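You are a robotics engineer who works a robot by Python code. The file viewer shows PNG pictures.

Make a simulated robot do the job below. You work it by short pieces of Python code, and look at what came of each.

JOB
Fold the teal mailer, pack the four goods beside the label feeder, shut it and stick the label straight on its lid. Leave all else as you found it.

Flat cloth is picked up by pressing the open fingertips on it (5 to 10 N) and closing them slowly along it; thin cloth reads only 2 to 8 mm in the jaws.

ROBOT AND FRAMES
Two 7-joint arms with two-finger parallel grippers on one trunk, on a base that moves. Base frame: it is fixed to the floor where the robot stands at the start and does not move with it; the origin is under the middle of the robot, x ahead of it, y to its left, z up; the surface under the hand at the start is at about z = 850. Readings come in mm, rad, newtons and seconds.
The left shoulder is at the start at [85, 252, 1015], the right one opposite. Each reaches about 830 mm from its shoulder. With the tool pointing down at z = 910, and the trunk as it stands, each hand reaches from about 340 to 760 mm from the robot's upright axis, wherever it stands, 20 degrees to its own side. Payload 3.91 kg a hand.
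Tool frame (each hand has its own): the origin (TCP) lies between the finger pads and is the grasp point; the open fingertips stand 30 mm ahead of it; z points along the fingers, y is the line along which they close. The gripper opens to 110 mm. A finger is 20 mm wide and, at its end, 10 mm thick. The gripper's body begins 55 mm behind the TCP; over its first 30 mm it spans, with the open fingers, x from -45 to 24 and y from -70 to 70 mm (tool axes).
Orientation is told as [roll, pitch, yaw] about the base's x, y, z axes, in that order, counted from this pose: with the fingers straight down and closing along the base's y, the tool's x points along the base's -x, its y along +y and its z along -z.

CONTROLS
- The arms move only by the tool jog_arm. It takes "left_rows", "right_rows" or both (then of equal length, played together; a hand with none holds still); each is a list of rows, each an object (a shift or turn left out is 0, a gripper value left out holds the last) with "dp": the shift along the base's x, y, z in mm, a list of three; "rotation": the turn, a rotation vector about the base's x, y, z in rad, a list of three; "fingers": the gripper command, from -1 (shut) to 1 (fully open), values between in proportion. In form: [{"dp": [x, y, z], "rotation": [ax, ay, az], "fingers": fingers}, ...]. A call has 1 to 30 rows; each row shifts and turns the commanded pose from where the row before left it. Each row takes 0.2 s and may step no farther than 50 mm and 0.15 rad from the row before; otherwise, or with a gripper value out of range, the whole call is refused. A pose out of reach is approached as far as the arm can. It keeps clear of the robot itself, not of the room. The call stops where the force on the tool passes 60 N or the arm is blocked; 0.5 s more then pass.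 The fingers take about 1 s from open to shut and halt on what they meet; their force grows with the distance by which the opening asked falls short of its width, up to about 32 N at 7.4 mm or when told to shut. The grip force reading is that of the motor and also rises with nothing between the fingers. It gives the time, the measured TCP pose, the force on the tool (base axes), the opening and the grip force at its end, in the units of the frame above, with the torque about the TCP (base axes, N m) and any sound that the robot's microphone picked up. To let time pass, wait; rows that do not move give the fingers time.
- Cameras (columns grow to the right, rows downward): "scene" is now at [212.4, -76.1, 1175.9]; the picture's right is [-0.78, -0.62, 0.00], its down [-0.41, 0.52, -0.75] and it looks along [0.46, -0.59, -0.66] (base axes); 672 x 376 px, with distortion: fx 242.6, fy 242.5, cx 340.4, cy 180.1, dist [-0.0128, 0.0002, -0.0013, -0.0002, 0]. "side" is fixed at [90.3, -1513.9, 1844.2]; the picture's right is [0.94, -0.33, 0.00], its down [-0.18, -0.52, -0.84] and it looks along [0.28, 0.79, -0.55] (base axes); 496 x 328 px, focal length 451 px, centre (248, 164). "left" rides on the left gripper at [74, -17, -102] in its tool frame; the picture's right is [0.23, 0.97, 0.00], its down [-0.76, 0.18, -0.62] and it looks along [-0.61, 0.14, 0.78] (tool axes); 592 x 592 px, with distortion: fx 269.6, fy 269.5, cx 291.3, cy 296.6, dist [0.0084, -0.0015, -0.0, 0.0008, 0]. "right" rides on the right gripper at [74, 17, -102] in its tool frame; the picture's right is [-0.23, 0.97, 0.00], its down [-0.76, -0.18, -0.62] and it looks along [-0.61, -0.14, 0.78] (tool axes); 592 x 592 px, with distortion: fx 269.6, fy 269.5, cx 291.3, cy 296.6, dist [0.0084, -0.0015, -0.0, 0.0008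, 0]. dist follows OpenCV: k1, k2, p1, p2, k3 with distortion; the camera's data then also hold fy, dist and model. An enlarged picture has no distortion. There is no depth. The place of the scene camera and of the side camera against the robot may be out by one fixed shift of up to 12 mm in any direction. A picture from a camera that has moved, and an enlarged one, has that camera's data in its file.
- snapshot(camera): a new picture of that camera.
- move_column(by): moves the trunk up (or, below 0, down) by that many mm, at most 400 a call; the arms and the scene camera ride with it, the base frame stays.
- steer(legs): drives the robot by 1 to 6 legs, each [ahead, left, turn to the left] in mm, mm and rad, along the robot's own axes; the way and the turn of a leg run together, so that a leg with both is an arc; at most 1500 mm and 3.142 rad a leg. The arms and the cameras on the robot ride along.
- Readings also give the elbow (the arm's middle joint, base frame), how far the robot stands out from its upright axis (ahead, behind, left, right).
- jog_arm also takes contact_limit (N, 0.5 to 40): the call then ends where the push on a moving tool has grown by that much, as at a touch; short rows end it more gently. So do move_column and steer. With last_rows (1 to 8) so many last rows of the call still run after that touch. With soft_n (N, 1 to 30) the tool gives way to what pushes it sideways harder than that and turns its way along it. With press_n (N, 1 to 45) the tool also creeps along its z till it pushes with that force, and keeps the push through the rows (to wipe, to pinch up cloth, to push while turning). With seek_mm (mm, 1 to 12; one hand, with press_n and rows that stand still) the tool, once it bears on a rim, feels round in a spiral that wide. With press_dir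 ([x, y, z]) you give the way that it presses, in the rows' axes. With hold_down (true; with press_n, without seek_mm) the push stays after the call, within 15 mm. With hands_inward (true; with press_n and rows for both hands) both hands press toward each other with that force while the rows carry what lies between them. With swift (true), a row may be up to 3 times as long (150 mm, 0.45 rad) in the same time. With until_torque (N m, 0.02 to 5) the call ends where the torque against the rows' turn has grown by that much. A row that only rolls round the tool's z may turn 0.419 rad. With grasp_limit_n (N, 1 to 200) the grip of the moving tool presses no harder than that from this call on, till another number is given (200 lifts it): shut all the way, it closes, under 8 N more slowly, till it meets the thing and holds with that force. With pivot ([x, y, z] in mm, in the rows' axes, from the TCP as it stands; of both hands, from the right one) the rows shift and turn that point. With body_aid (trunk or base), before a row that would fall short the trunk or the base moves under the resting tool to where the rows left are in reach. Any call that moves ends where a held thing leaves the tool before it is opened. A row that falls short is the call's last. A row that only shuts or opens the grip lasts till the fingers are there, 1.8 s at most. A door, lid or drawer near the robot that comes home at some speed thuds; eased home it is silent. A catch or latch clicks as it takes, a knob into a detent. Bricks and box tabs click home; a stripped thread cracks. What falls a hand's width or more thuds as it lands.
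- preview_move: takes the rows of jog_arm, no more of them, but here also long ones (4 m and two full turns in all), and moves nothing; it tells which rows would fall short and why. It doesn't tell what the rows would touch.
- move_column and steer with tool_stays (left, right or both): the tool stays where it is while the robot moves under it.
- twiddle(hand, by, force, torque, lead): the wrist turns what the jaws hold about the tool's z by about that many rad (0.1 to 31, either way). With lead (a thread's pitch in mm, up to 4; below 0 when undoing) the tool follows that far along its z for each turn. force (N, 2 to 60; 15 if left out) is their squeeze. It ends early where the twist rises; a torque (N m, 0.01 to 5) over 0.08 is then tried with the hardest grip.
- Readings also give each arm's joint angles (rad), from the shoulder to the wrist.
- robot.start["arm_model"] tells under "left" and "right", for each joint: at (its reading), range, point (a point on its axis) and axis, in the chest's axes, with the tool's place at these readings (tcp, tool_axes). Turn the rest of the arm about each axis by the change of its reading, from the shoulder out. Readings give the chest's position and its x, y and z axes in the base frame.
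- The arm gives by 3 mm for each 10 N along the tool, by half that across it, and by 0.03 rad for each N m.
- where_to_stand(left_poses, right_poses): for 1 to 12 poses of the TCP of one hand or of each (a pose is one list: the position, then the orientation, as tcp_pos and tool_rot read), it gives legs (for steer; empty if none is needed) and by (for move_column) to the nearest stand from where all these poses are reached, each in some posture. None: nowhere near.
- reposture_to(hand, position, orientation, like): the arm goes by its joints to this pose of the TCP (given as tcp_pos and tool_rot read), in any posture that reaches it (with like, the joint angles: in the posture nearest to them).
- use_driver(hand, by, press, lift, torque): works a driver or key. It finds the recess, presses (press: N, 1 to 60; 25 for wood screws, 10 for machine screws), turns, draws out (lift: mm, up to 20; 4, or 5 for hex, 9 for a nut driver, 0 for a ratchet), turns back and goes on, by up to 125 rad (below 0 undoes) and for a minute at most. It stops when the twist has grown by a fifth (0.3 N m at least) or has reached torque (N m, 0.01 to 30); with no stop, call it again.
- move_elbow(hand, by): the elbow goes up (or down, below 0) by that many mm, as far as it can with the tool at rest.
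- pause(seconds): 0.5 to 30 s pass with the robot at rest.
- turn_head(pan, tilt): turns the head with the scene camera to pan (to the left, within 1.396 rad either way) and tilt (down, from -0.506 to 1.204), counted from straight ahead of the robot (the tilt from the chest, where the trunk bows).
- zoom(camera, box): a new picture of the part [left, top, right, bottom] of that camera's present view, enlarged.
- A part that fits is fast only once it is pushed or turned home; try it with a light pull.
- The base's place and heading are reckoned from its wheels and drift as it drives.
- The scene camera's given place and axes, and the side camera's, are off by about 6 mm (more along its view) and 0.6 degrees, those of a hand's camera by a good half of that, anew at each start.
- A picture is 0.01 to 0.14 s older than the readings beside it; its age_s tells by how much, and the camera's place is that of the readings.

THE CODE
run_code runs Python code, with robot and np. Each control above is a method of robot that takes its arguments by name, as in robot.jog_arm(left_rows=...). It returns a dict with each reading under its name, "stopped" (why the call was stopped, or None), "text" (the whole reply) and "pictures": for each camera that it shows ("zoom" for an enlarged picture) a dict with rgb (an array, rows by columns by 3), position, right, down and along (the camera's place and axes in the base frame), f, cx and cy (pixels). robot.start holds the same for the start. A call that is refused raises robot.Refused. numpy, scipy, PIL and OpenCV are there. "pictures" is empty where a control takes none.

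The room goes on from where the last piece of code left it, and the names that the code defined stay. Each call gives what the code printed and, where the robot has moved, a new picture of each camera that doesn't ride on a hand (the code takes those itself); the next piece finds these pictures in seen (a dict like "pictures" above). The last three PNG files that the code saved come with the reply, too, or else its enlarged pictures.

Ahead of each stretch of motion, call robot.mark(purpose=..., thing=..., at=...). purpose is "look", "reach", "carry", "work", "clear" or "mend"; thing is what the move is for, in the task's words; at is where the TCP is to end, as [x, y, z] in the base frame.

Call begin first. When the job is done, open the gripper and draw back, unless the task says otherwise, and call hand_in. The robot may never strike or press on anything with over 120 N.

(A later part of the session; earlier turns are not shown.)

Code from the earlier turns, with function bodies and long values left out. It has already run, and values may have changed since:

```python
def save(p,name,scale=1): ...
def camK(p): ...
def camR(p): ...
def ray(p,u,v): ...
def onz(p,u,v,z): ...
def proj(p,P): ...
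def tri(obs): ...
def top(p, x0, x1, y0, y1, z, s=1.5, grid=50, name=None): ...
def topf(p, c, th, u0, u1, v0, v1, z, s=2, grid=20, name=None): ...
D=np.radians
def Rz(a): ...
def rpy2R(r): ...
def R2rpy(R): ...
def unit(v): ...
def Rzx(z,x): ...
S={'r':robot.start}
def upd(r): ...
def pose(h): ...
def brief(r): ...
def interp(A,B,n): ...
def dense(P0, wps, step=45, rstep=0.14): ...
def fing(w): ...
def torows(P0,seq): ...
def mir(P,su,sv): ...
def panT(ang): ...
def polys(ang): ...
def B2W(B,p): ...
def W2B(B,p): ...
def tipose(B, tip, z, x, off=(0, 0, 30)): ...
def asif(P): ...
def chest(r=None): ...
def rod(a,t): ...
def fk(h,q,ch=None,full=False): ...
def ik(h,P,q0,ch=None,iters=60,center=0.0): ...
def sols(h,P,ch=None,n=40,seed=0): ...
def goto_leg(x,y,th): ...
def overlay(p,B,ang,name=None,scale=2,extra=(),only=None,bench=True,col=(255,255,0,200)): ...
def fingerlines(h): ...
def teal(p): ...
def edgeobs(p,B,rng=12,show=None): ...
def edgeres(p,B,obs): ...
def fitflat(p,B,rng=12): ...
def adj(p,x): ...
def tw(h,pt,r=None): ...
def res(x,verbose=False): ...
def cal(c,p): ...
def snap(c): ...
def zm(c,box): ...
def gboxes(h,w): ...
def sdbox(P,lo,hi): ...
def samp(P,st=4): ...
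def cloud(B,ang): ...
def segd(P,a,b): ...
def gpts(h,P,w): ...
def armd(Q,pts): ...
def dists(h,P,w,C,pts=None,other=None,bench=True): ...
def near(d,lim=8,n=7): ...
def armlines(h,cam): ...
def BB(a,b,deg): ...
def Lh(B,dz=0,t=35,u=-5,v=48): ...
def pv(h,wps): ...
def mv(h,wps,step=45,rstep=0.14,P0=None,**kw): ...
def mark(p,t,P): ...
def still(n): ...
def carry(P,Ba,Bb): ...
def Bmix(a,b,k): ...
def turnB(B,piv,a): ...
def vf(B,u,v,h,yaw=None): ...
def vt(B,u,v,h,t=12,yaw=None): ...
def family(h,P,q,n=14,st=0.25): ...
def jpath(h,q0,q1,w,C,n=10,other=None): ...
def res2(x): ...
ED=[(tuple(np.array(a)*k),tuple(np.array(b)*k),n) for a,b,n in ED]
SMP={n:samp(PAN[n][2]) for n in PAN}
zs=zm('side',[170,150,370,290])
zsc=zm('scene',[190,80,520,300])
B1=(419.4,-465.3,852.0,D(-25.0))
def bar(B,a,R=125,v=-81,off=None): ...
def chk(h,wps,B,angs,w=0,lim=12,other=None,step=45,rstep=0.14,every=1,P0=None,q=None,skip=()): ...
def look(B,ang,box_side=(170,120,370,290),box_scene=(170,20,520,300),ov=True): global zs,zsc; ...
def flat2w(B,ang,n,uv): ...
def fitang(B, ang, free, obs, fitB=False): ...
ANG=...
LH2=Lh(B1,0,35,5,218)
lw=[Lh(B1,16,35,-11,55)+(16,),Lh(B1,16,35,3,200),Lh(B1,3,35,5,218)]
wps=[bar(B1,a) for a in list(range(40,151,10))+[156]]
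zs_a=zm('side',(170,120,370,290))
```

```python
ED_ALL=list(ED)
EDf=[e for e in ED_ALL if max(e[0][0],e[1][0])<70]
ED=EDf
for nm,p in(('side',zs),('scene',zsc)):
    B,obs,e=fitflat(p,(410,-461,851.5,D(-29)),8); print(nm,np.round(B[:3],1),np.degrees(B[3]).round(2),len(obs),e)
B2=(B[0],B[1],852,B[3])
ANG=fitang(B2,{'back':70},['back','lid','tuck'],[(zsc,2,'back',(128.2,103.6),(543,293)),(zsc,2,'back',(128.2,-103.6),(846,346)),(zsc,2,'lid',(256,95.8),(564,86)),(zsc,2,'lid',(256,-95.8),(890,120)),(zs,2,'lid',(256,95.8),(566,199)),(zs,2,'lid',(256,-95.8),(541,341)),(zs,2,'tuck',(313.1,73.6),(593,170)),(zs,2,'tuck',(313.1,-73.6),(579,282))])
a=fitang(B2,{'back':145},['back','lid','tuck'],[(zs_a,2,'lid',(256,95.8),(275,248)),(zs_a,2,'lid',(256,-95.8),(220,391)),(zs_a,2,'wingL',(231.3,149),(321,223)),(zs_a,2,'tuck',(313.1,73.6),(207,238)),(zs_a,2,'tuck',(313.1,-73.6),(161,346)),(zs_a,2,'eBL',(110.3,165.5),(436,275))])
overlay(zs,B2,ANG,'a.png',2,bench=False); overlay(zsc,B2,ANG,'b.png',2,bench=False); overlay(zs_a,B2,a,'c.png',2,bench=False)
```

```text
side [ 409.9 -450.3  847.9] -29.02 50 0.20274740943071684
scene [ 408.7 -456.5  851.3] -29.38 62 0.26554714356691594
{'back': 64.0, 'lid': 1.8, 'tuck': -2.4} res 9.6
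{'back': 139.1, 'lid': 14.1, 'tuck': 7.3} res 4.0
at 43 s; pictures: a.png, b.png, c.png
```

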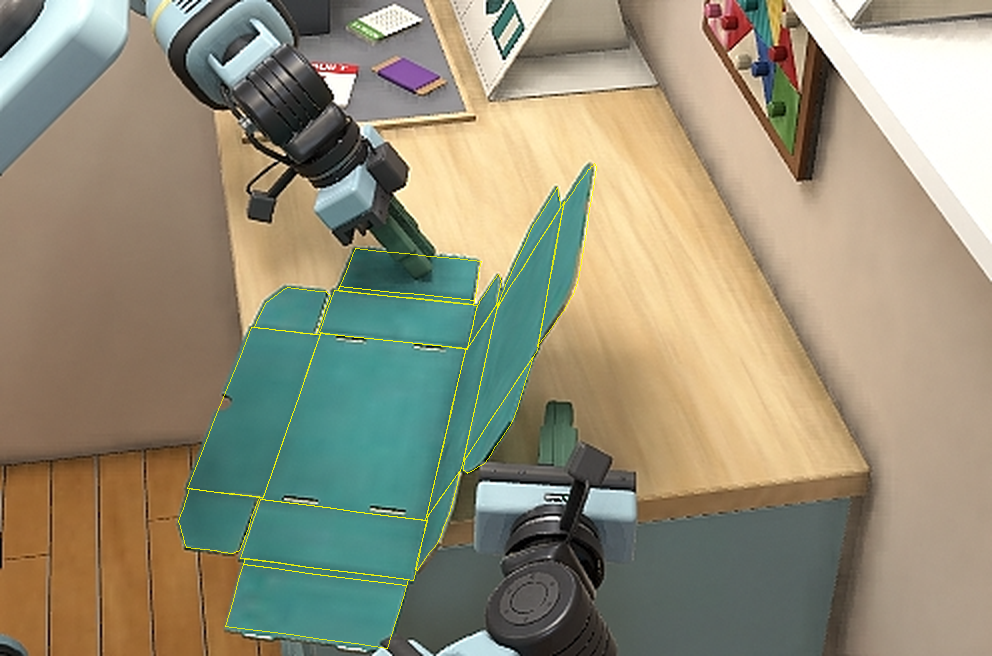

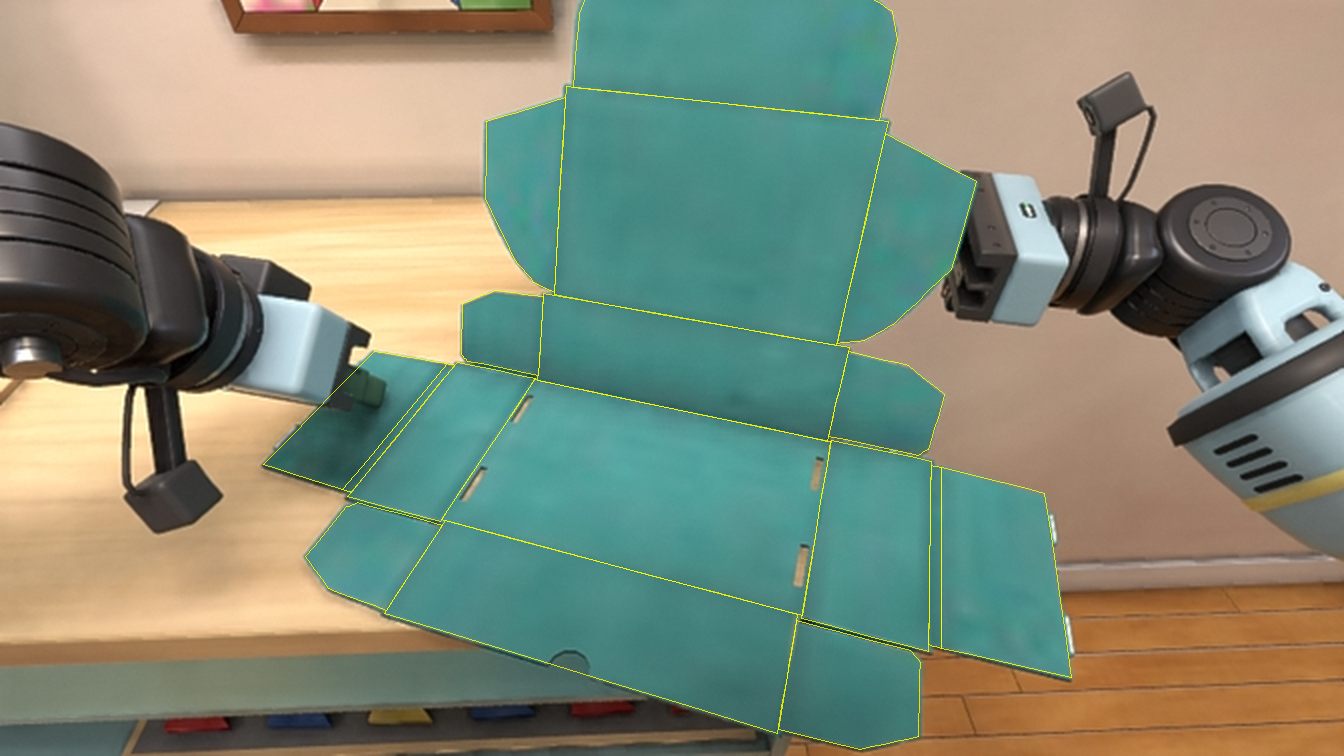

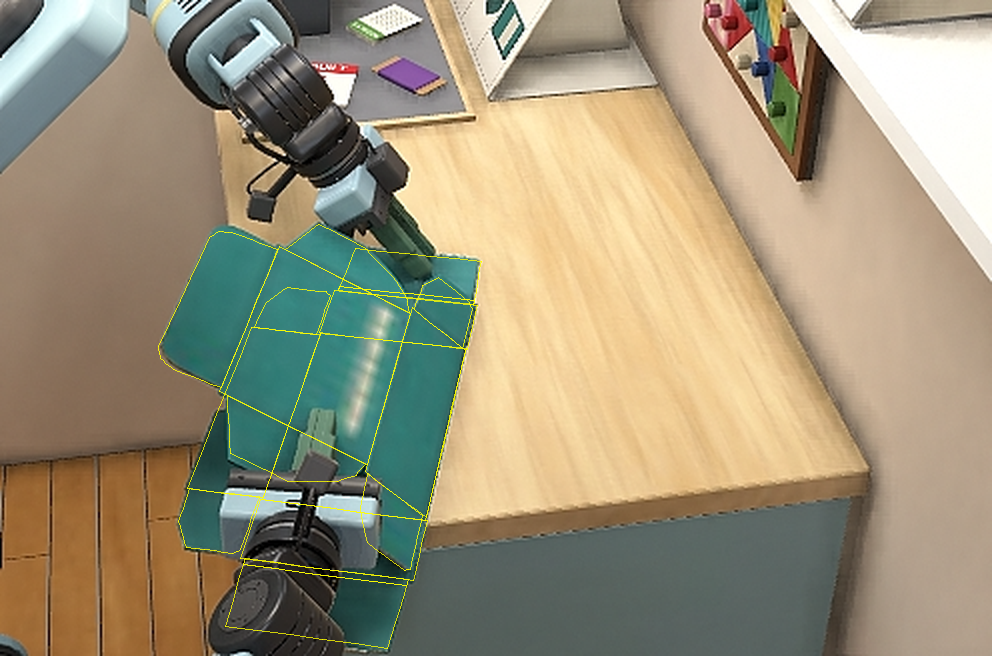

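```python
def onpanel(ang,n,uv):
    T=panT(ang)[n]; return (T@np.array([uv[0],uv[1],0,1.]))[:3],T[:3,2]
def push(B,ang,n,uv,Rb,w=0,gap=2.5,h='left',parts=('tip','fin')):
    # pose with tool axes Rb (frame B) whose fingertip corner meets the outer face of panel n at uv
    p,nrm=onpanel(ang,n,uv); cs=np.array([[x,y,30] for x in(-10,10) for y in(-w/2-9,w/2+9)])@Rb.T
    k=cs@nrm; wt=np.exp((k-k.max())/2.0); c=(cs*wt[:,None]).sum(0)/wt.sum(); c=c+nrm*(k.max()-c@nrm)
    t=p-gap*nrm-c; Q=(SMP[n]@panT(ang)[n].T)[:,:3]; gb={k_:v for k_,v in gboxes(h,w).items() if k_.startswith(parts)}
    for _ in range(80):
        L=(Q-t)@Rb; d=min(sdbox(L,*v).min() for v in gb.values())
        if d>gap-0.6: break
        t=t-nrm*0.5
    return B2W(B,t),Rz(B[3])@Rb
def ori(yaw,tilt,roll=0):
    # fingers lean 'tilt' deg from straight down toward heading 'yaw' (frame B); camera trails behind/below (roll 0) or rides on top (roll 180)
    return Rz(D(yaw))@Rzx([np.sin(D(tilt)),0,-np.cos(D(tilt))],[-1,0,0])@Rz(D(roll))
def tp(B,tip,Rb,off=(0,0,30)): R=Rz(B[3])@Rb; return B2W(B,tip)-R@np.array(off,float),R
def shift(P,B,d): return (P[0]+Rz(B[3])@np.array(d,float),P[1])
def lowtip(B,uvh,Rb,w=0):
    cs=np.array([[x,y,30] for x in(-10,10) for y in(-w/2-9,w/2+9)])@Rb.T; m=cs[:,2].min(); c=cs[cs[:,2]<m+0.5].mean(0); c[2]=m
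    return B2W(B,np.array(uvh,float)-c),Rz(B[3])@Rb
ANG={'back':64,'lid':2,'tuck':-2}
RH=lowtip(B2,(28,-62,0),ori(90,28,180))
P0=pose('right'); print(W2B(B2,tw('right',(0,0,30))))
rw=[tp(B2,(135,-185,100),ori(90,85,180)),tp(B2,(70,-185,90),ori(90,60,180)),shift(RH,B2,(0,-15,40)),shift(RH,B2,(0,0,4))]
print(pv('right',rw)); _=chk('right',rw,B2,ANG,lim=15)
OF=ori(-22,35)
fa=[0,10,20,32,45,60,75,90,105,120,130,138]
FW=[push(B2,{**ANG,'front':a},'front',(-65.3-np.interp(a,[0,45,60],[51,51,52]),-28),OF) for a in fa]
lw=[shift(pose('left'),B2,(-10,-5,30)),shift(FW[0],B2,(-40,30,55)),shift(FW[0],B2,(-14,4,-2))]+FW
print(pv('left',lw)); _=chk('left',lw,B2,[ANG]*3+[{**ANG,'front':a} for a in fa],other=('right',RH,0),lim=15)
```

```text
[163.25674551 -70.76993285  98.50309783]
every row is in reach
1 [ 154. -109.   99.] q [1.4, 0.8, -0.6, 1.6, 2.3, -0.9, 2.0]  
2 [ 144. -147.   99.] q [1.4, 0.9, -0.5, 1.7, 2.3, -0.9, 2.1]  
3 [ 135. -185.  100.] q [1.3, 1.0, -0.5, 1.7, 2.4, -0.9, 2.0]  
4 [ 119. -184.   97.] q [1.3, 1.1, -0.5, 1.8, 2.3, -0.9, 2.2]  
5 [ 102. -184.   95.] q [1.4, 1.2, -0.6, 1.9, 2.2, -0.9, 2.3]  
6 [  86. -184.   92.] q [1.5, 1.2, -0.6, 2.0, 2.1, -0.9, 2.4]  
7 [  70. -185.   90.] q [1.5, 1.2, -0.7, 2.0, 2.0, -1.0, 2.5]  
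8 [  60. -155.   78.] q [1.7, 1.1, -0.8, 2.1, 1.8, -1.1, 2.7]  
9 [  49. -126.   67.] q [1.8, 1.0, -0.9, 2.1, 1.7, -1.2, 2.9]  
10 [ 38. -97.  55.] q [2.4, 0.9, -1.7, 2.0, 1.9, -1.0, 3.0]  
11 [ 28. -68.  45.] q [2.8, 0.7, -2.1, 2.0, 2.1, -0.8, 3.0]  
12 [ 28. -53.   9.] q [2.8, 0.6, -2.2, 2.0, 2.1, -0.7, 3.0]  tip-/base:4 tip+/base:4 tip+/bench:6 tip-/bench:6 body/wingR:11 body/lid:15
left hand would fall short: row 2, 3 (row 2: joint 4 at its end (1 is at the shoulder); short by 76.0 mm and 0.122 rad; another posture of the arm reaches the last pose; with body_aid the robot looks for a place from which the rows are in reach)
1 [  1. 211.  36.] q [2.5, 0.9, -1.8, 2.1, -1.9, 1.2, -2.1]  
2 [-26. 176.  33.] q [2.5, 0.9, -1.8, 2.2, -1.9, 1.2, -2.1]  
3 [-53. 142.  30.] q [2.5, 0.9, -1.8, 2.3, -1.9, 1.2, -2.0]  
4 [-81. 108.  27.] q [2.5, 0.8, -1.7, 2.4, -1.9, 1.2, -2.0]  
5 [-108.   74.   24.] q [2.4, 0.8, -1.6, 2.5, -2.0, 1.3, -1.9] ERR2 
6 [-136.   39.   21.] q [1.6, 0.4, -0.8, 2.5, -2.1, 2.0, -2.2] ERR29 elb/bench:5
7 [-164.    5.   18.] q [1.7, 0.3, -0.9, 2.5, -2.1, 2.0, -2.2] ERR52 elb/bench:-7
8 [-151.   -8.  -11.] q [1.5, 0.3, -1.0, 2.5, -2.3, 2.0, -2.2] ERR36 elb/bench:9 tip+/front:13
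9 [-138.  -21.  -39.] q [1.4, 0.3, -1.0, 2.5, -2.5, 2.0, -2.4] ERR15 fin+/front:15
10 [-124.  -25.  -37.] q [1.4, 0.3, -1.0, 2.5, -2.5, 2.0, -2.4]  fin+/front:2 fin-/front:7 tip+/front:11 tip-/front:11
11 [-128.  -27.  -18.] q [1.5, 0.3, -1.0, 2.5, -2.4, 2.0, -2.3] ERR3 fin+/front:2 tip+/front:4 fin-/front:7 tip-/front:7
12 [-127.  -29.   -1.] q [1.6, 0.3, -1.0, 2.5, -2.3, 2.0, -2.2]  elb/bench:1 tip+/front:2 tip-/front:5 fin+/front:5 fin-/front:9
13 [-123.  -31.   14.] q [1.6, 0.2, -1.0, 2.5, -2.3, 2.0, -2.2]  elb/bench:-10 tip+/front:2 tip-/front:5 fin+/front:9 fin-/front:12
14 [-116.  -32.   26.] q [1.7, 0.2, -1.0, 2.4, -2.2, 2.0, -2.2]  elb/bench:-13 tip+/front:2 tip-/front:5 fin+/front:11 fin-/front:14
15 [-104.  -32.   38.] q [1.7, 0.2, -0.9, 2.4, -2.2, 2.0, -2.2]  elb/bench:-13 tip+/front:3 tip-/front:5 fin+/front:13
16 [-92. -33.  44.] q [1.7, 0.2, -0.9, 2.4, -2.2, 2.0, -2.2]  elb/bench:-12 tip+/front:3 tip-/front:6 fin+/front:14
17 [-79. -33.  46.] q [1.7, 0.2, -0.9, 2.3, -2.2, 1.9, -2.2]  elb/bench:-10 tip+/front:3 tip-/front:6
18 [-65. -33.  45.] q [1.7, 0.2, -0.9, 2.3, -2.2, 1.9, -2.3]  elb/bench:-10 tip+/front:3 tip-/front:6
19 [-52. -33.  41.] q [1.7, 0.2, -0.9, 2.2, -2.2, 1.9, -2.3]  elb/bench:-10 tip+/front:3 tip-/front:5
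20 [-43. -33.  37.] q [1.7, 0.2, -0.9, 2.2, -2.2, 1.9, -2.3]  elb/bench:-11 tip+/front:2 tip-/front:5
21 [-35. -34.  35.] q [1.7, 0.2, -1.0, 2.2, -2.3, 1.8, -2.4]  elb/bench:-11 tip+/front:2 tip-/front:5
at 43 s; pictures: scene, side
```

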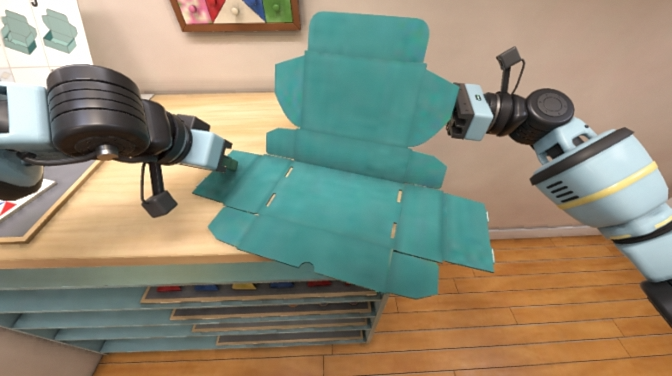

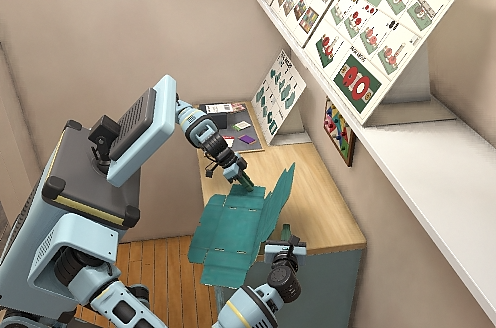

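```python
RH=lowtip(B2,(30,-62,0),ori(90,30,90)); print(RH[1].T@Rz(B2[3]))
for roll in(90,270):
    Rb=ori(90,30,roll); print(roll,Rb[:,0].round(2))
for yaw,tilt,v in((0,30,-28),(0,35,-28),(10,33,-28),(-10,30,-40),(0,28,-30)):
    OF=ori(yaw,tilt)
    FW=[push(B2,{**ANG,'front':a},'front',(-65.3-np.interp(a,[0,40,60],[56,54,52]),v),OF) for a in (0,32,60,90,138)]
    lw=[tp(B2,(-60,110,45),OF),shift(FW[0],B2,(-30,10,50)),shift(FW[0],B2,(-12,0,-2))]+FW
    print(yaw,tilt,[W2B(B2,P[0]+P[1]@[0,0,30]).round(0).tolist() for P in FW],pv('left',lw))
```

```text
[[-1.00000000e+00  2.75451695e-17 -1.11022302e-16]
 [ 1.09780853e-17  8.66025404e-01  5.00000000e-01]
 [ 1.23961330e-16  5.00000000e-01 -8.66025404e-01]]
90 [-1.  0. -0.]
270 [ 1. -0.  0.]
0 30 [[-130.0, -28.0, -20.0], [-124.0, -28.0, 18.0], [-102.0, -28.0, 39.0], [-76.0, -28.0, 47.0], [-35.0, -28.0, 33.0]] left hand would fall short: row 2, 3 (row 2: the arm would meet the robot's body; short by 26.0 mm and 0.0 rad; another posture of the arm reaches the last pose; with body_aid the robot looks for a place from which the rows are in reach)
0 35 [[-129.0, -28.0, -19.0], [-123.0, -28.0, 18.0], [-102.0, -28.0, 38.0], [-76.0, -28.0, 46.0], [-33.0, -28.0, 34.0]] left hand would fall short: row 2, 3 (row 2: joint 4 at its end (1 is at the shoulder); short by 51.0 mm and 0.0 rad; another posture of the arm reaches the last pose; with body_aid the robot looks for a place from which the rows are in reach)
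10 33 [[-129.0, -29.0, -22.0], [-124.0, -26.0, 17.0], [-103.0, -24.0, 38.0], [-78.0, -24.0, 47.0], [-35.0, -25.0, 34.0]] left hand would fall short: row 2, 3 (row 2: the arm would meet the robot's body; short by 44.0 mm and 0.0 rad; another posture of the arm reaches the last pose; with body_aid the robot looks for a place from which the rows are in reach)
-10 30 [[-130.0, -39.0, -24.0], [-125.0, -42.0, 17.0], [-103.0, -44.0, 38.0], [-78.0, -44.0, 47.0], [-36.0, -43.0, 34.0]] left hand would fall short: row 2, 3 (row 2: the arm would meet the robot's body; short by 21.0 mm and 0.0 rad; another posture of the arm reaches the last pose; with body_aid the robot looks for a place from which the rows are in reach)
0 28 [[-130.0, -30.0, -21.0], [-124.0, -30.0, 18.0], [-102.0, -30.0, 39.0], [-77.0, -30.0, 47.0], [-36.0, -30.0, 33.0]] left hand would fall short: row 2, 3 (row 2: the arm would meet the robot's body; short by 20.0 mm and 0.0 rad; another posture of the arm reaches the last pose; with body_aid the robot looks for a place from which the rows are in reach)
at 43 s; pictures: scene, side
```

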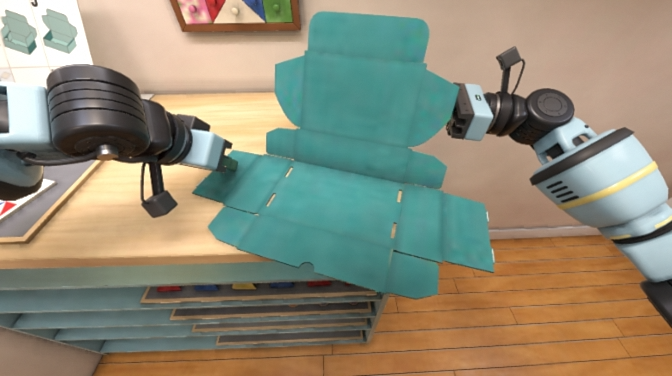

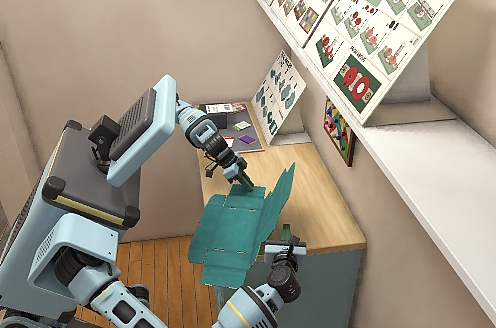

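```python
OF=ori(0,31); fa=[0,8,16,25,35,47,60,75,90,105,118,128,137]
FW=[push(B2,{**ANG,'front':a},'front',(-65.3-52,-30),OF) for a in fa]
print([W2B(B2,P[0]+P[1]@[0,0,30]).round(0).tolist() for P in FW])
lw=[tp(B2,(-5,205,35),ori(0,33)),tp(B2,(-90,60,45),ori(0,22)),tp(B2,(-146,-30,22),ori(0,18)),tp(B2,(-146,-30,-24),ori(0,22)),shift(FW[0],B2,(-2,0,-3))]
print(pv('left',lw+FW)); _=chk('left',lw+FW,B2,[ANG]*5+[{**ANG,'front':a} for a in fa],other=('right',RH,0),lim=15)
rw=[tp(B2,(135,-185,100),ori(90,80,165)),tp(B2,(60,-170,85),ori(90,50,120)),shift(RH,B2,(0,-15,35)),shift(RH,B2,(0,0,4))]
print(pv('right',rw)); _=chk('right',rw,B2,ANG,lim=15,every=2)
for a in(60,90,110,125,138): print(a,near({k:v for k,v in dists('right',RH,0,cloud(B2,{**ANG,'front':a})).items() if 'base' not in k and 'bench' not in k},20))
```

```text
[[-126.0, -30.0, -29.0], [-128.0, -30.0, -14.0], [-127.0, -30.0, -3.0], [-125.0, -30.0, 8.0], [-120.0, -30.0, 19.0], [-113.0, -30.0, 30.0], [-102.0, -30.0, 39.0], [-90.0, -30.0, 44.0], [-76.0, -30.0, 47.0], [-63.0, -30.0, 46.0], [-52.0, -30.0, 42.0], [-44.0, -30.0, 38.0], [-36.0, -30.0, 34.0]]
every row is in reach
1 [ -5. 205.  35.] q [2.5, 0.9, -1.8, 2.1, -1.8, 1.1, -2.2]  
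2 [-26. 169.  37.] q [2.5, 0.8, -1.8, 2.1, -1.8, 1.2, -2.1]  
3 [-47. 133.  40.] q [2.5, 0.8, -1.7, 2.2, -1.7, 1.3, -2.0]  
4 [-69.  96.  42.] q [2.6, 0.7, -1.7, 2.2, -1.7, 1.3, -1.9]  
5 [-90.  60.  45.] q [2.6, 0.6, -1.7, 2.2, -1.6, 1.4, -1.8]  
6 [-109.   30.   37.] q [2.6, 0.5, -1.7, 2.3, -1.6, 1.4, -1.7]  
7 [-127.    0.   30.] q [2.6, 0.4, -1.7, 2.3, -1.6, 1.4, -1.6]  
8 [-146.  -30.   22.] q [2.6, 0.3, -1.6, 2.3, -1.6, 1.4, -1.4]  
9 [-146.  -30.   -1.] q [2.6, 0.3, -1.7, 2.3, -1.7, 1.4, -1.4]  tip-/front:9 tip+/front:9
10 [-146.  -30.  -24.] q [2.5, 0.3, -1.8, 2.4, -1.8, 1.3, -1.3]  
11 [-137.  -30.  -28.] q [2.5, 0.2, -1.8, 2.4, -1.9, 1.4, -1.3]  fin-/front:10 fin+/front:10 tip-/front:11 tip+/front:11
12 [-128.  -30.  -32.] q [2.5, 0.2, -1.8, 2.4, -2.0, 1.4, -1.2]  fin-/front:5 fin+/front:5 tip-/front:7 tip+/front:7
13 [-126.  -30.  -29.] q [2.5, 0.2, -1.8, 2.4, -2.0, 1.4, -1.2]  fin-/front:2 fin+/front:2 tip-/front:3 tip+/front:3
14 [-128.  -30.  -14.] q [2.5, 0.2, -1.8, 2.4, -2.0, 1.4, -1.2]  tip-/front:2 tip+/front:2 fin-/front:6 fin+/front:6
15 [-127.  -30.   -3.] q [2.6, 0.2, -1.8, 2.4, -1.9, 1.4, -1.2]  tip+/front:2 tip-/front:2 fin+/front:9 fin-/front:9
16 [-125.  -30.    8.] q [2.6, 0.3, -1.7, 2.4, -1.9, 1.4, -1.3]  tip-/front:2 tip+/front:2 fin-/front:11 fin+/front:11
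17 [-120.  -30.   19.] q [2.6, 0.3, -1.7, 2.4, -1.9, 1.4, -1.3]  tip-/front:2 tip+/front:2 fin-/front:13 fin+/front:13
18 [-113.  -30.   30.] q [2.6, 0.3, -1.7, 2.4, -1.8, 1.4, -1.3]  tip-/front:2 tip+/front:2 fin-/front:14 fin+/front:14
19 [-102.  -30.   39.] q [2.6, 0.3, -1.7, 2.3, -1.8, 1.4, -1.4]  tip-/front:3 tip+/front:3 fin-/front:15 fin+/front:15
20 [-90. -30.  44.] q [2.6, 0.3, -1.7, 2.3, -1.8, 1.4, -1.4]  tip+/front:3 tip-/front:3
21 [-76. -30.  47.] q [2.6, 0.3, -1.7, 2.2, -1.8, 1.3, -1.5]  tip-/front:3 tip+/front:3
22 [-63. -30.  46.] q [2.6, 0.3, -1.7, 2.2, -1.8, 1.3, -1.5]  tip+/front:3 tip-/front:3
23 [-52. -30.  42.] q [2.6, 0.3, -1.7, 2.1, -1.8, 1.3, -1.5]  tip-/front:3 tip+/front:3 body/o_cam:13
24 [-44. -30.  38.] q [2.6, 0.3, -1.7, 2.1, -1.8, 1.3, -1.5]  tip+/front:3 tip-/front:3 body/o_cam:5
25 [-36. -30.  34.] q [2.6, 0.3, -1.7, 2.1, -1.8, 1.3, -1.6]  body/o_cam:-1 tip-/front:3 tip+/front:3
every row is in reach
2 [ 144. -147.   99.] q [1.4, 0.9, -0.5, 1.7, 2.3, -0.9, 1.9]  
3 [ 135. -185.  100.] q [1.3, 1.0, -0.5, 1.8, 2.3, -0.9, 1.9]  
4 [ 124. -182.   98.] q [1.4, 1.1, -0.5, 1.8, 2.2, -1.0, 1.9]  
6 [ 101. -178.   93.] q [1.4, 1.1, -0.5, 1.9, 2.1, -1.1, 1.8]  
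8 [  80. -174.   89.] q [1.5, 1.1, -0.6, 1.9, 2.0, -1.1, 1.8]  
10 [  60. -170.   85.] q [1.6, 1.1, -0.6, 2.0, 1.8, -1.2, 1.7]  
12 [  47. -129.   66.] q [1.7, 0.9, -0.8, 2.0, 1.7, -1.4, 1.7]  
14 [ 36. -89.  48.] q [1.8, 0.8, -0.9, 2.0, 1.6, -1.5, 1.6]  
15 [ 30. -69.  40.] q [1.9, 0.7, -0.9, 2.0, 1.5, -1.5, 1.6]  
16 [ 30. -54.   8.] q [1.8, 0.6, -1.0, 2.0, 1.4, -1.5, 1.5]  tip-/base:4 tip-/bench:6 tip+/base:9 tip+/bench:11
60 
90 
110 
125 
138
at 43 s; pictures: scene, side
```

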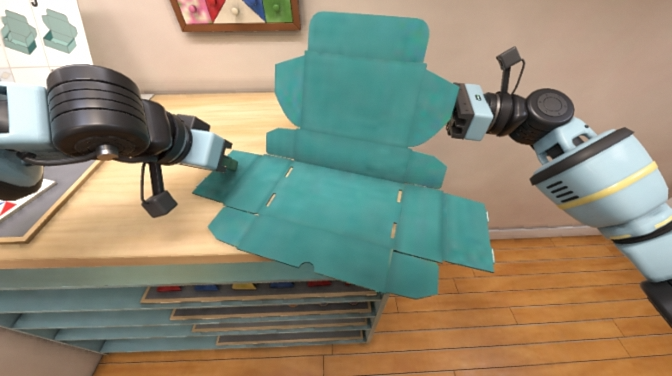

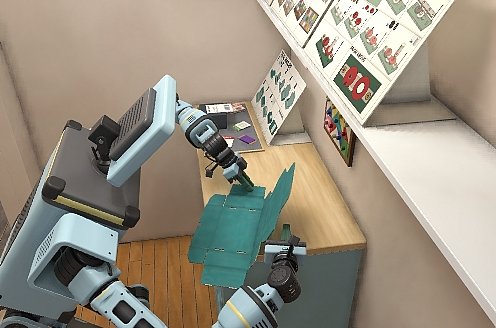

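```python
RH=lowtip(B2,(30,-80,0),ori(90,33,90))
FW=[push(B2,{**ANG,'front':a},'front',(-65.3-52,-26),OF) for a in fa]
rw=[tp(B2,(135,-185,100),ori(90,80,165)),tp(B2,(60,-170,85),ori(90,50,120)),shift(RH,B2,(0,-12,30)),shift(RH,B2,(0,0,4))+(None,14)]
mark('reach','teal mailer floor',RH)
r=mv('right',rw)
r=brief(robot.jog_arm(right_rows=still(3),press_n=18,press_dir=[0,0,-1],hold_down=True))
lw=[tp(B2,(-5,205,35),ori(0,33))+(0,),tp(B2,(-90,60,45),ori(0,22)),tp(B2,(-147,-26,22),ori(0,18)),tp(B2,(-147,-26,-24),ori(0,22))+(None,25),shift(FW[0],B2,(-2,0,-3))]
mark('reach','teal mailer front wall',FW[0])
r=mv('left',lw)
look(B2,ANG); overlay(snap('left'),B2,ANG,'c.png',1.5,extra=fingerlines('left'))
```

```text
t 47.0 stopped: None
  left [508.7, -266.6, 882.9] [0.002, -0.619, -0.443] F [-0.9, -0.9, 15.2] T [-0.12, -0.07, 0.01] w 15.5 g 0.1 el [305.4, 65.9, 1065.7] q [2.42, 0.87, -1.8, 2.05, -1.98, 1.1, -2.1]
  right [388.0, -549.6, 886.7] [0.578, -0.004, -0.514] F [1.0, -0.8, 0.1] T [0.0, -0.03, -0.01] w 0.0 g 24.8 el [164.9, -859.0, 921.6] q [1.75, 0.72, -0.94, 2.04, 1.44, -1.43, 1.52]
  > right joints allow a turn about the tool's z of: [1.396, -4.538]
t 47.8 stopped: None
  left [508.6, -266.6, 882.9] [0.003, -0.621, -0.441] F [-0.3, -1.4, 14.2] T [-0.1, -0.12, -0.02] w 15.5 g 0.1 el [305.4, 65.9, 1065.7] q [2.42, 0.87, -1.8, 2.04, -1.98, 1.1, -2.1]
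  right [388.0, -549.1, 881.6] [0.591, -0.008, -0.511] F [-1.4, -0.8, 14.3] T [0.11, -0.03, 0.05] w 0.0 g 24.7 el [161.3, -862.2, 918.4] q [1.73, 0.73, -0.94, 2.05, 1.43, -1.4, 1.52]
  > right joints allow a turn about the tool's z of: [1.571, -4.538]
t 51.0 stopped: None
  left [270.3, -406.3, 838.9] [-0.005, -0.523, -0.512] F [-0.7, -0.2, -0.6] T [-0.01, -0.02, -0.03] w 0.1 g 24.8 el [359.0, -128.4, 1108.4] q [2.48, 0.24, -1.85, 2.42, -2.05, 1.37, -1.21]
  right [388.1, -549.2, 881.2] [0.594, -0.007, -0.515] F [-2.7, -0.2, 18.8] T [0.11, -0.01, 0.0] w 0.0 g 25.1 el [159.8, -862.6, 917.9] q [1.72, 0.73, -0.94, 2.05, 1.43, -1.4, 1.52]
  > left joints allow a turn about the tool's z of: [2.094, -4.538]
at 51 s; pictures: scene, side, a.png, b.png, c.png
```

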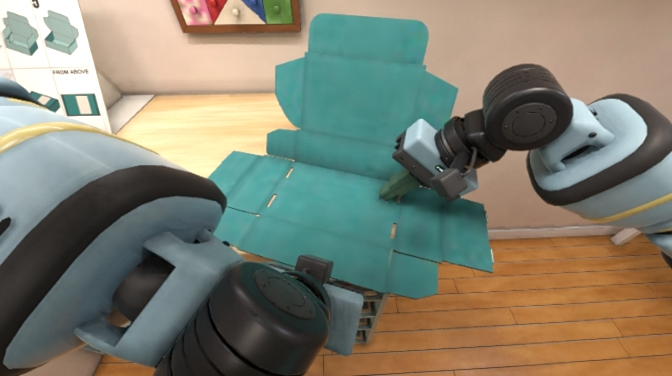

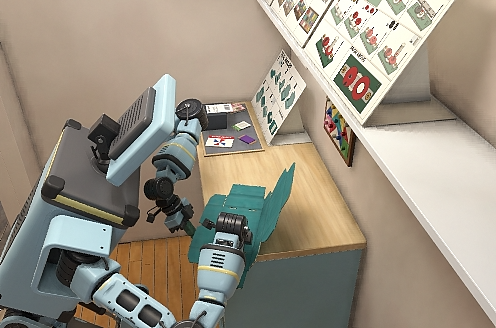

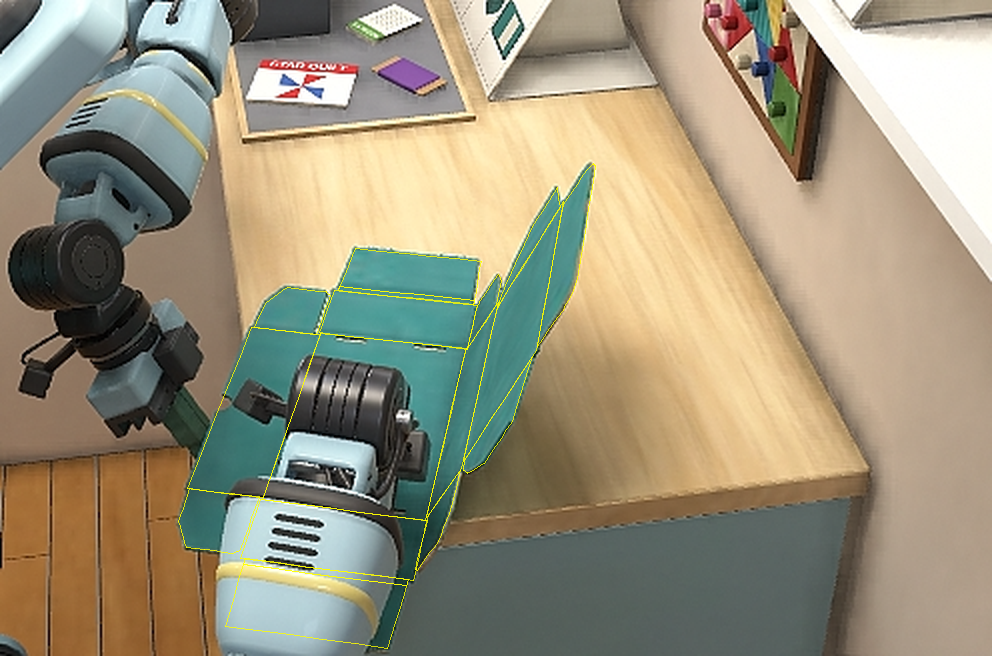

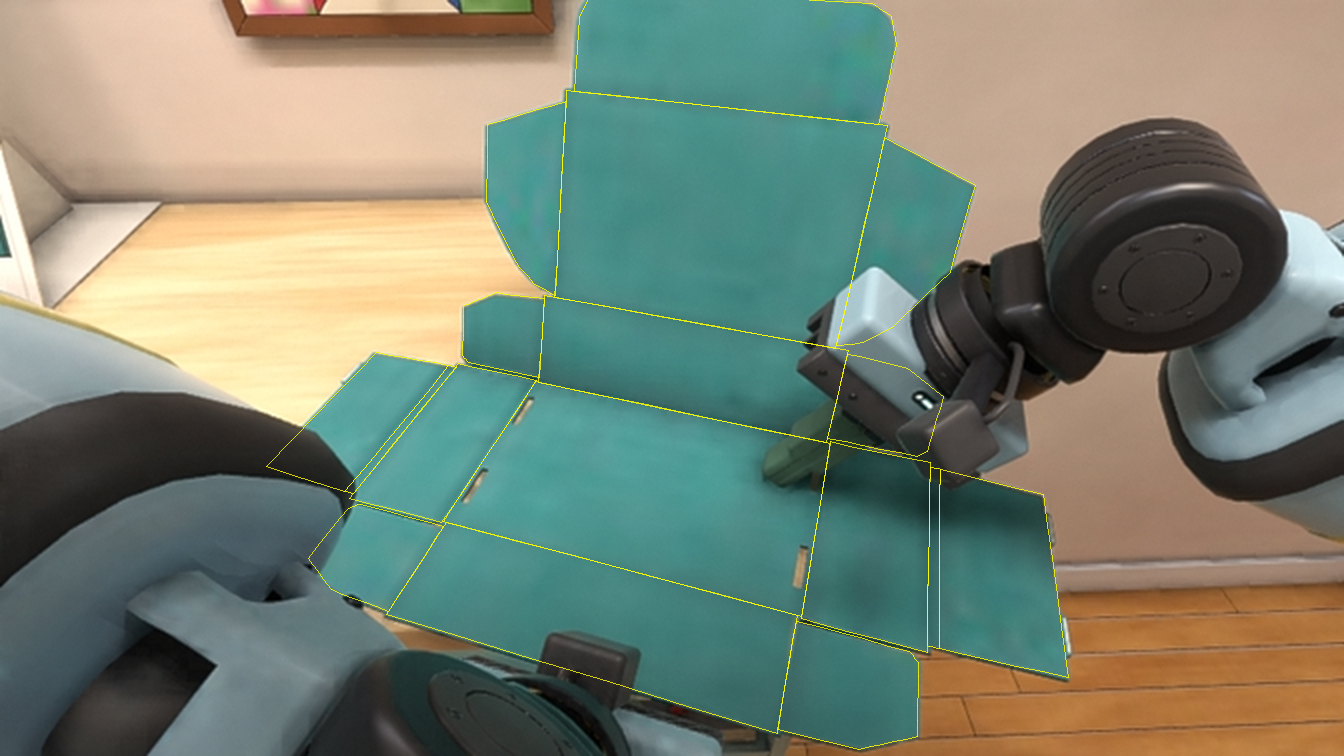

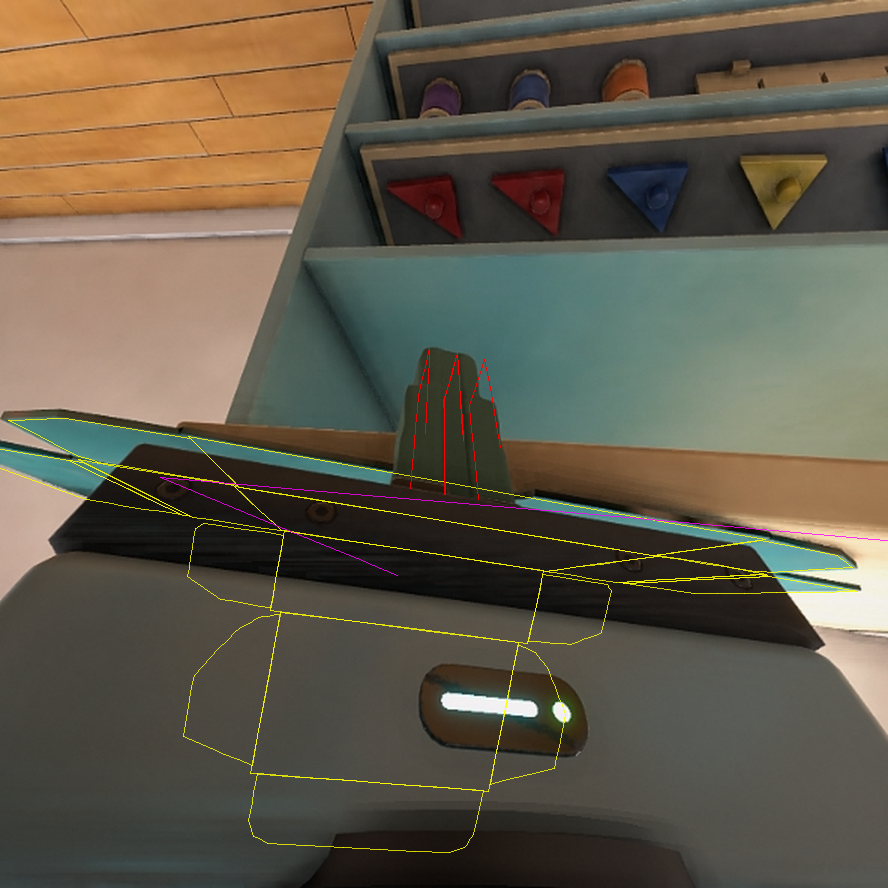

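```python
mark('work','teal mailer front wall',FW[-1])
r=mv('left',FW[1:])
def FB(h,B): return (Rz(B[3]).T@np.array(S['r'][h+'_force'])).round(1)
print(FB('left',B2))
for s_ in(1,3,3):
    r=upd(robot.pause(seconds=s_)); print(r['time_s'],FB('left',B2),FB('right',B2),W2B(B2,tw('left',(0,0,30))).round(1))
look(B2,{**ANG,'front':137}); overlay(snap('right'),B2,{**ANG,'front':137},'c.png',1.5,extra=fingerlines('left'))
```

```text
t 53.8 stopped: None
  left [350.3, -454.4, 909.6] [0.001, -0.539, -0.509] F [-5.0, 2.1, 0.5] T [0.02, 0.07, 0.02] w 0.1 g 25.3 el [351.2, -117.8, 1134.7] q [2.55, 0.26, -1.72, 2.1, -1.83, 1.32, -1.57]
  right [390.2, -548.6, 881.5] [0.597, -0.013, -0.516] F [2.9, 1.1, 17.3] T [0.17, -0.17, -0.03] w 0.0 g 25.0 el [160.3, -863.0, 915.4] q [1.72, 0.73, -0.94, 2.05, 1.42, -1.4, 1.52]
  > left joints allow a turn about the tool's z of: [1.396, -4.887]
[-5.4 -0.6  0.5]
54.8 [-3.9  0.1  1.6] [ 2.4  1.6 17.9] [-36.3 -26.7  31.8]
57.8 [-4.1 -0.7  1.3] [ 1.9  2.1 17.5] [-36.2 -26.7  31.8]
60.8 [-4.4 -0.2  1.7] [ 2.3  1.5 17.3] [-36.2 -26.7  31.8]
at 61 s; pictures: scene, side, a.png, b.png, c.png
```

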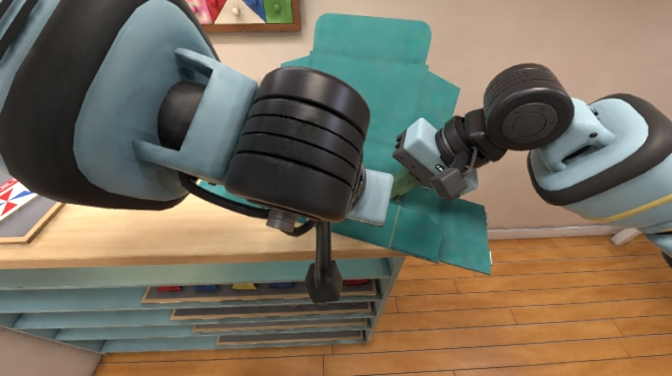

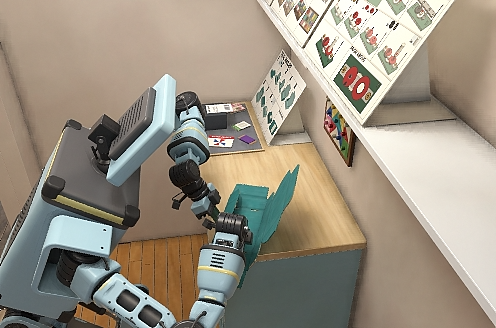

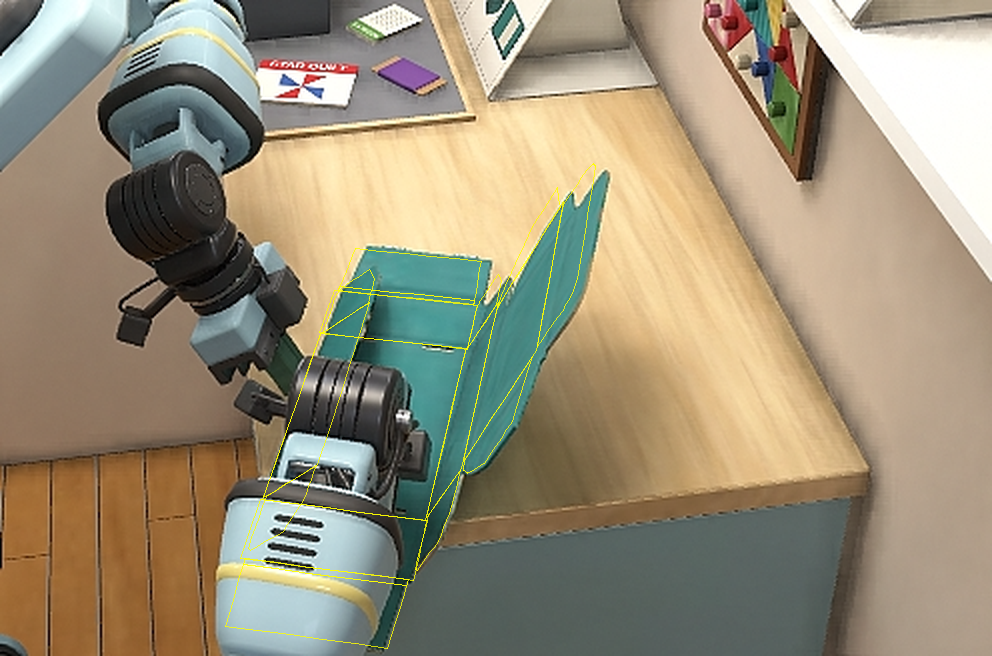

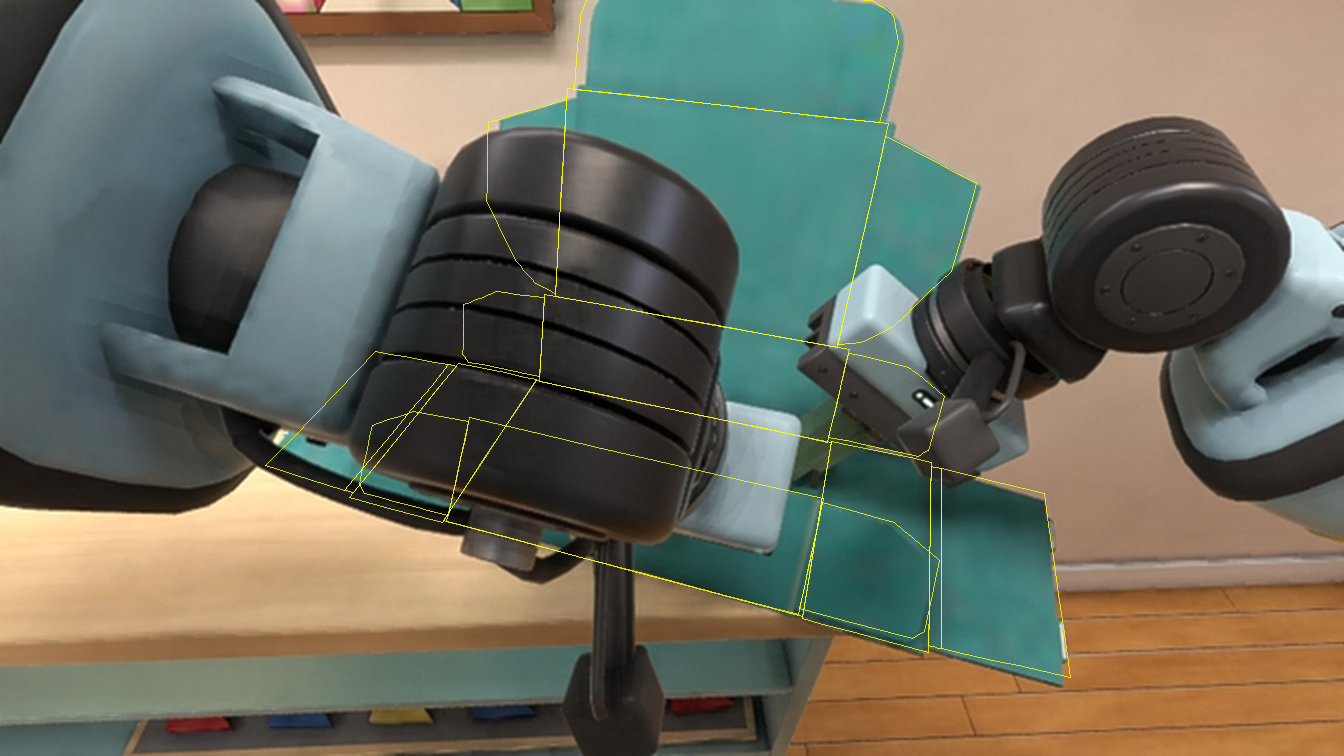

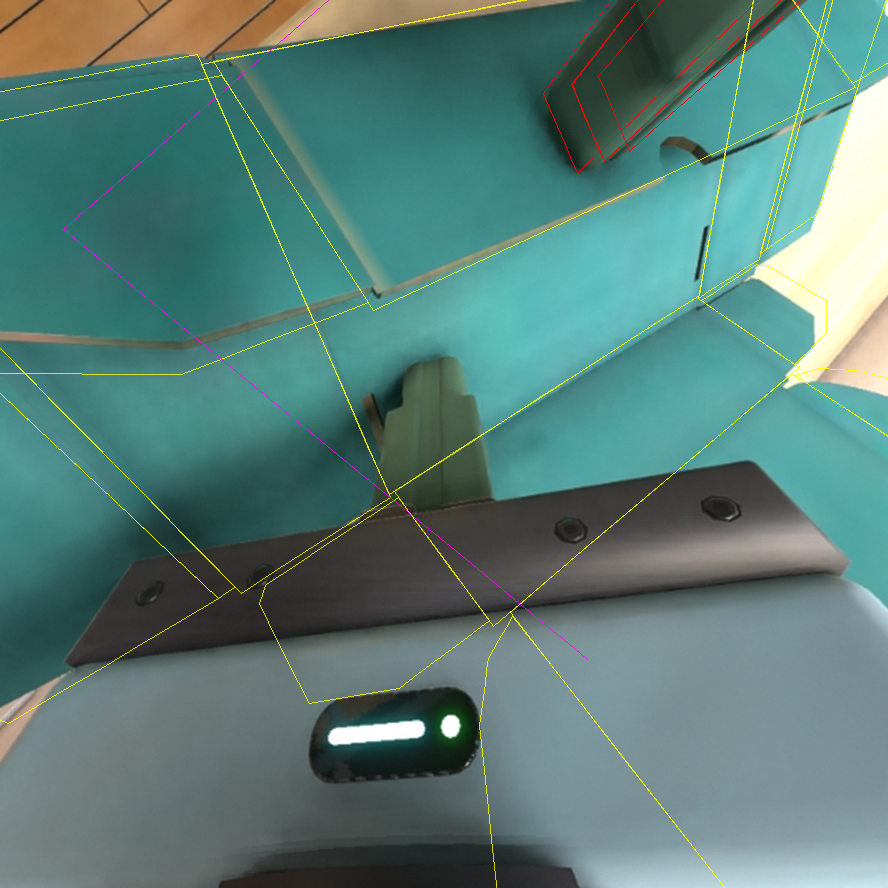

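```python
rp=snap('right')
zs=zm('side',(170,120,370,290)); zsc=zm('scene',(170,20,520,300))
a,B3=fitang(B2,{**ANG,'front':131},['back','front'],[(zs,2,'inL',(60,236.2),(492,261)),(zs,2,'inL',(-60,236.2),(368,246)),(zsc,2,'inR',(-60,-236.2),(1063,684)),(zsc,2,'inR',(60,-236.2),(1044,499)),(zsc,2,'lid',(256,95.8),(578,85)),(zsc,2,'lid',(256,-95.8),(895,123)),(zsc,2,'wingR',(231.3,-149),(981,187)),(rp,1.5,'front',(-127.8,-103.6),(379,294)),(rp,1.5,'eFR',(-123.9,-140.3),(187,345)),(rp,1.5,'base',(65.3,106),(699,305))],fitB=True)
print(np.round(B3,3),np.degrees(B3[3]))
FW2=[push(B3,{**ANG,'front':a_},'front',(-65.3-52,-26),OF) for a_ in (138,143,148,153)]
print([W2B(B3,P[0]+P[1]@[0,0,30]).round(1).tolist() for P in FW2],W2B(B3,tw('left',(0,0,30))).round(1))
print(near(dists('left',FW2[-1],0,{},None,('right',pose('right'),0)),30))
r=mv('left',FW2,contact_limit=5); print(FB('left',B3),W2B(B3,tw('left',(0,0,30))).round(1))
overlay(snap('right'),B3,{**ANG,'front':150},'c.png',1.5,extra=fingerlines('left'))
```

```text
{'back': 63.4, 'lid': 2, 'tuck': -2, 'front': 135.3} res 5.5
[ 4.11556e+02 -4.55640e+02  8.52000e+02 -5.47000e-01] -31.35117394465866
[[-35.1, -26.0, 33.2], [-29.8, -26.0, 31.2], [-23.4, -26.0, 29.3], [-17.5, -26.0, 28.0]] [-37.3 -30.2  31.8]
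body/o_cam:24 tip+/bench:25 tip-/bench:25
t 62.0 stopped: stopped in row 3 (left hand): the force on the tool changed by as much as was asked; the commanded pose now lies on the row's line, as far along as the tool got
  left [354.7, -453.4, 912.9] [0.002, -0.55, -0.551] F [-1.6, -0.2, 2.8] T [-0.03, -0.04, -0.04] w 0.1 g 24.8 el [352.7, -108.8, 1130.4] q [2.55, 0.29, -1.72, 2.11, -1.84, 1.3, -1.62]
  right [390.5, -549.0, 881.4] [0.595, -0.012, -0.518] F [1.8, 0.0, 17.6] T [0.15, -0.1, -0.07] w 0.0 g 24.9 el [160.3, -863.0, 915.4] q [1.72, 0.73, -0.94, 2.05, 1.42, -1.4, 1.52]
  > left joints allow a turn about the tool's z of: [1.396, -4.887]
  > stopped in row 3 (left hand): the force on the tool changed by as much as was asked; the commanded pose now lies on the row's line, as far along as the tool got
[-1.3 -1.   2.8] [-34.  -27.7  35.3]
at 62 s; pictures: scene, side, c.png
```

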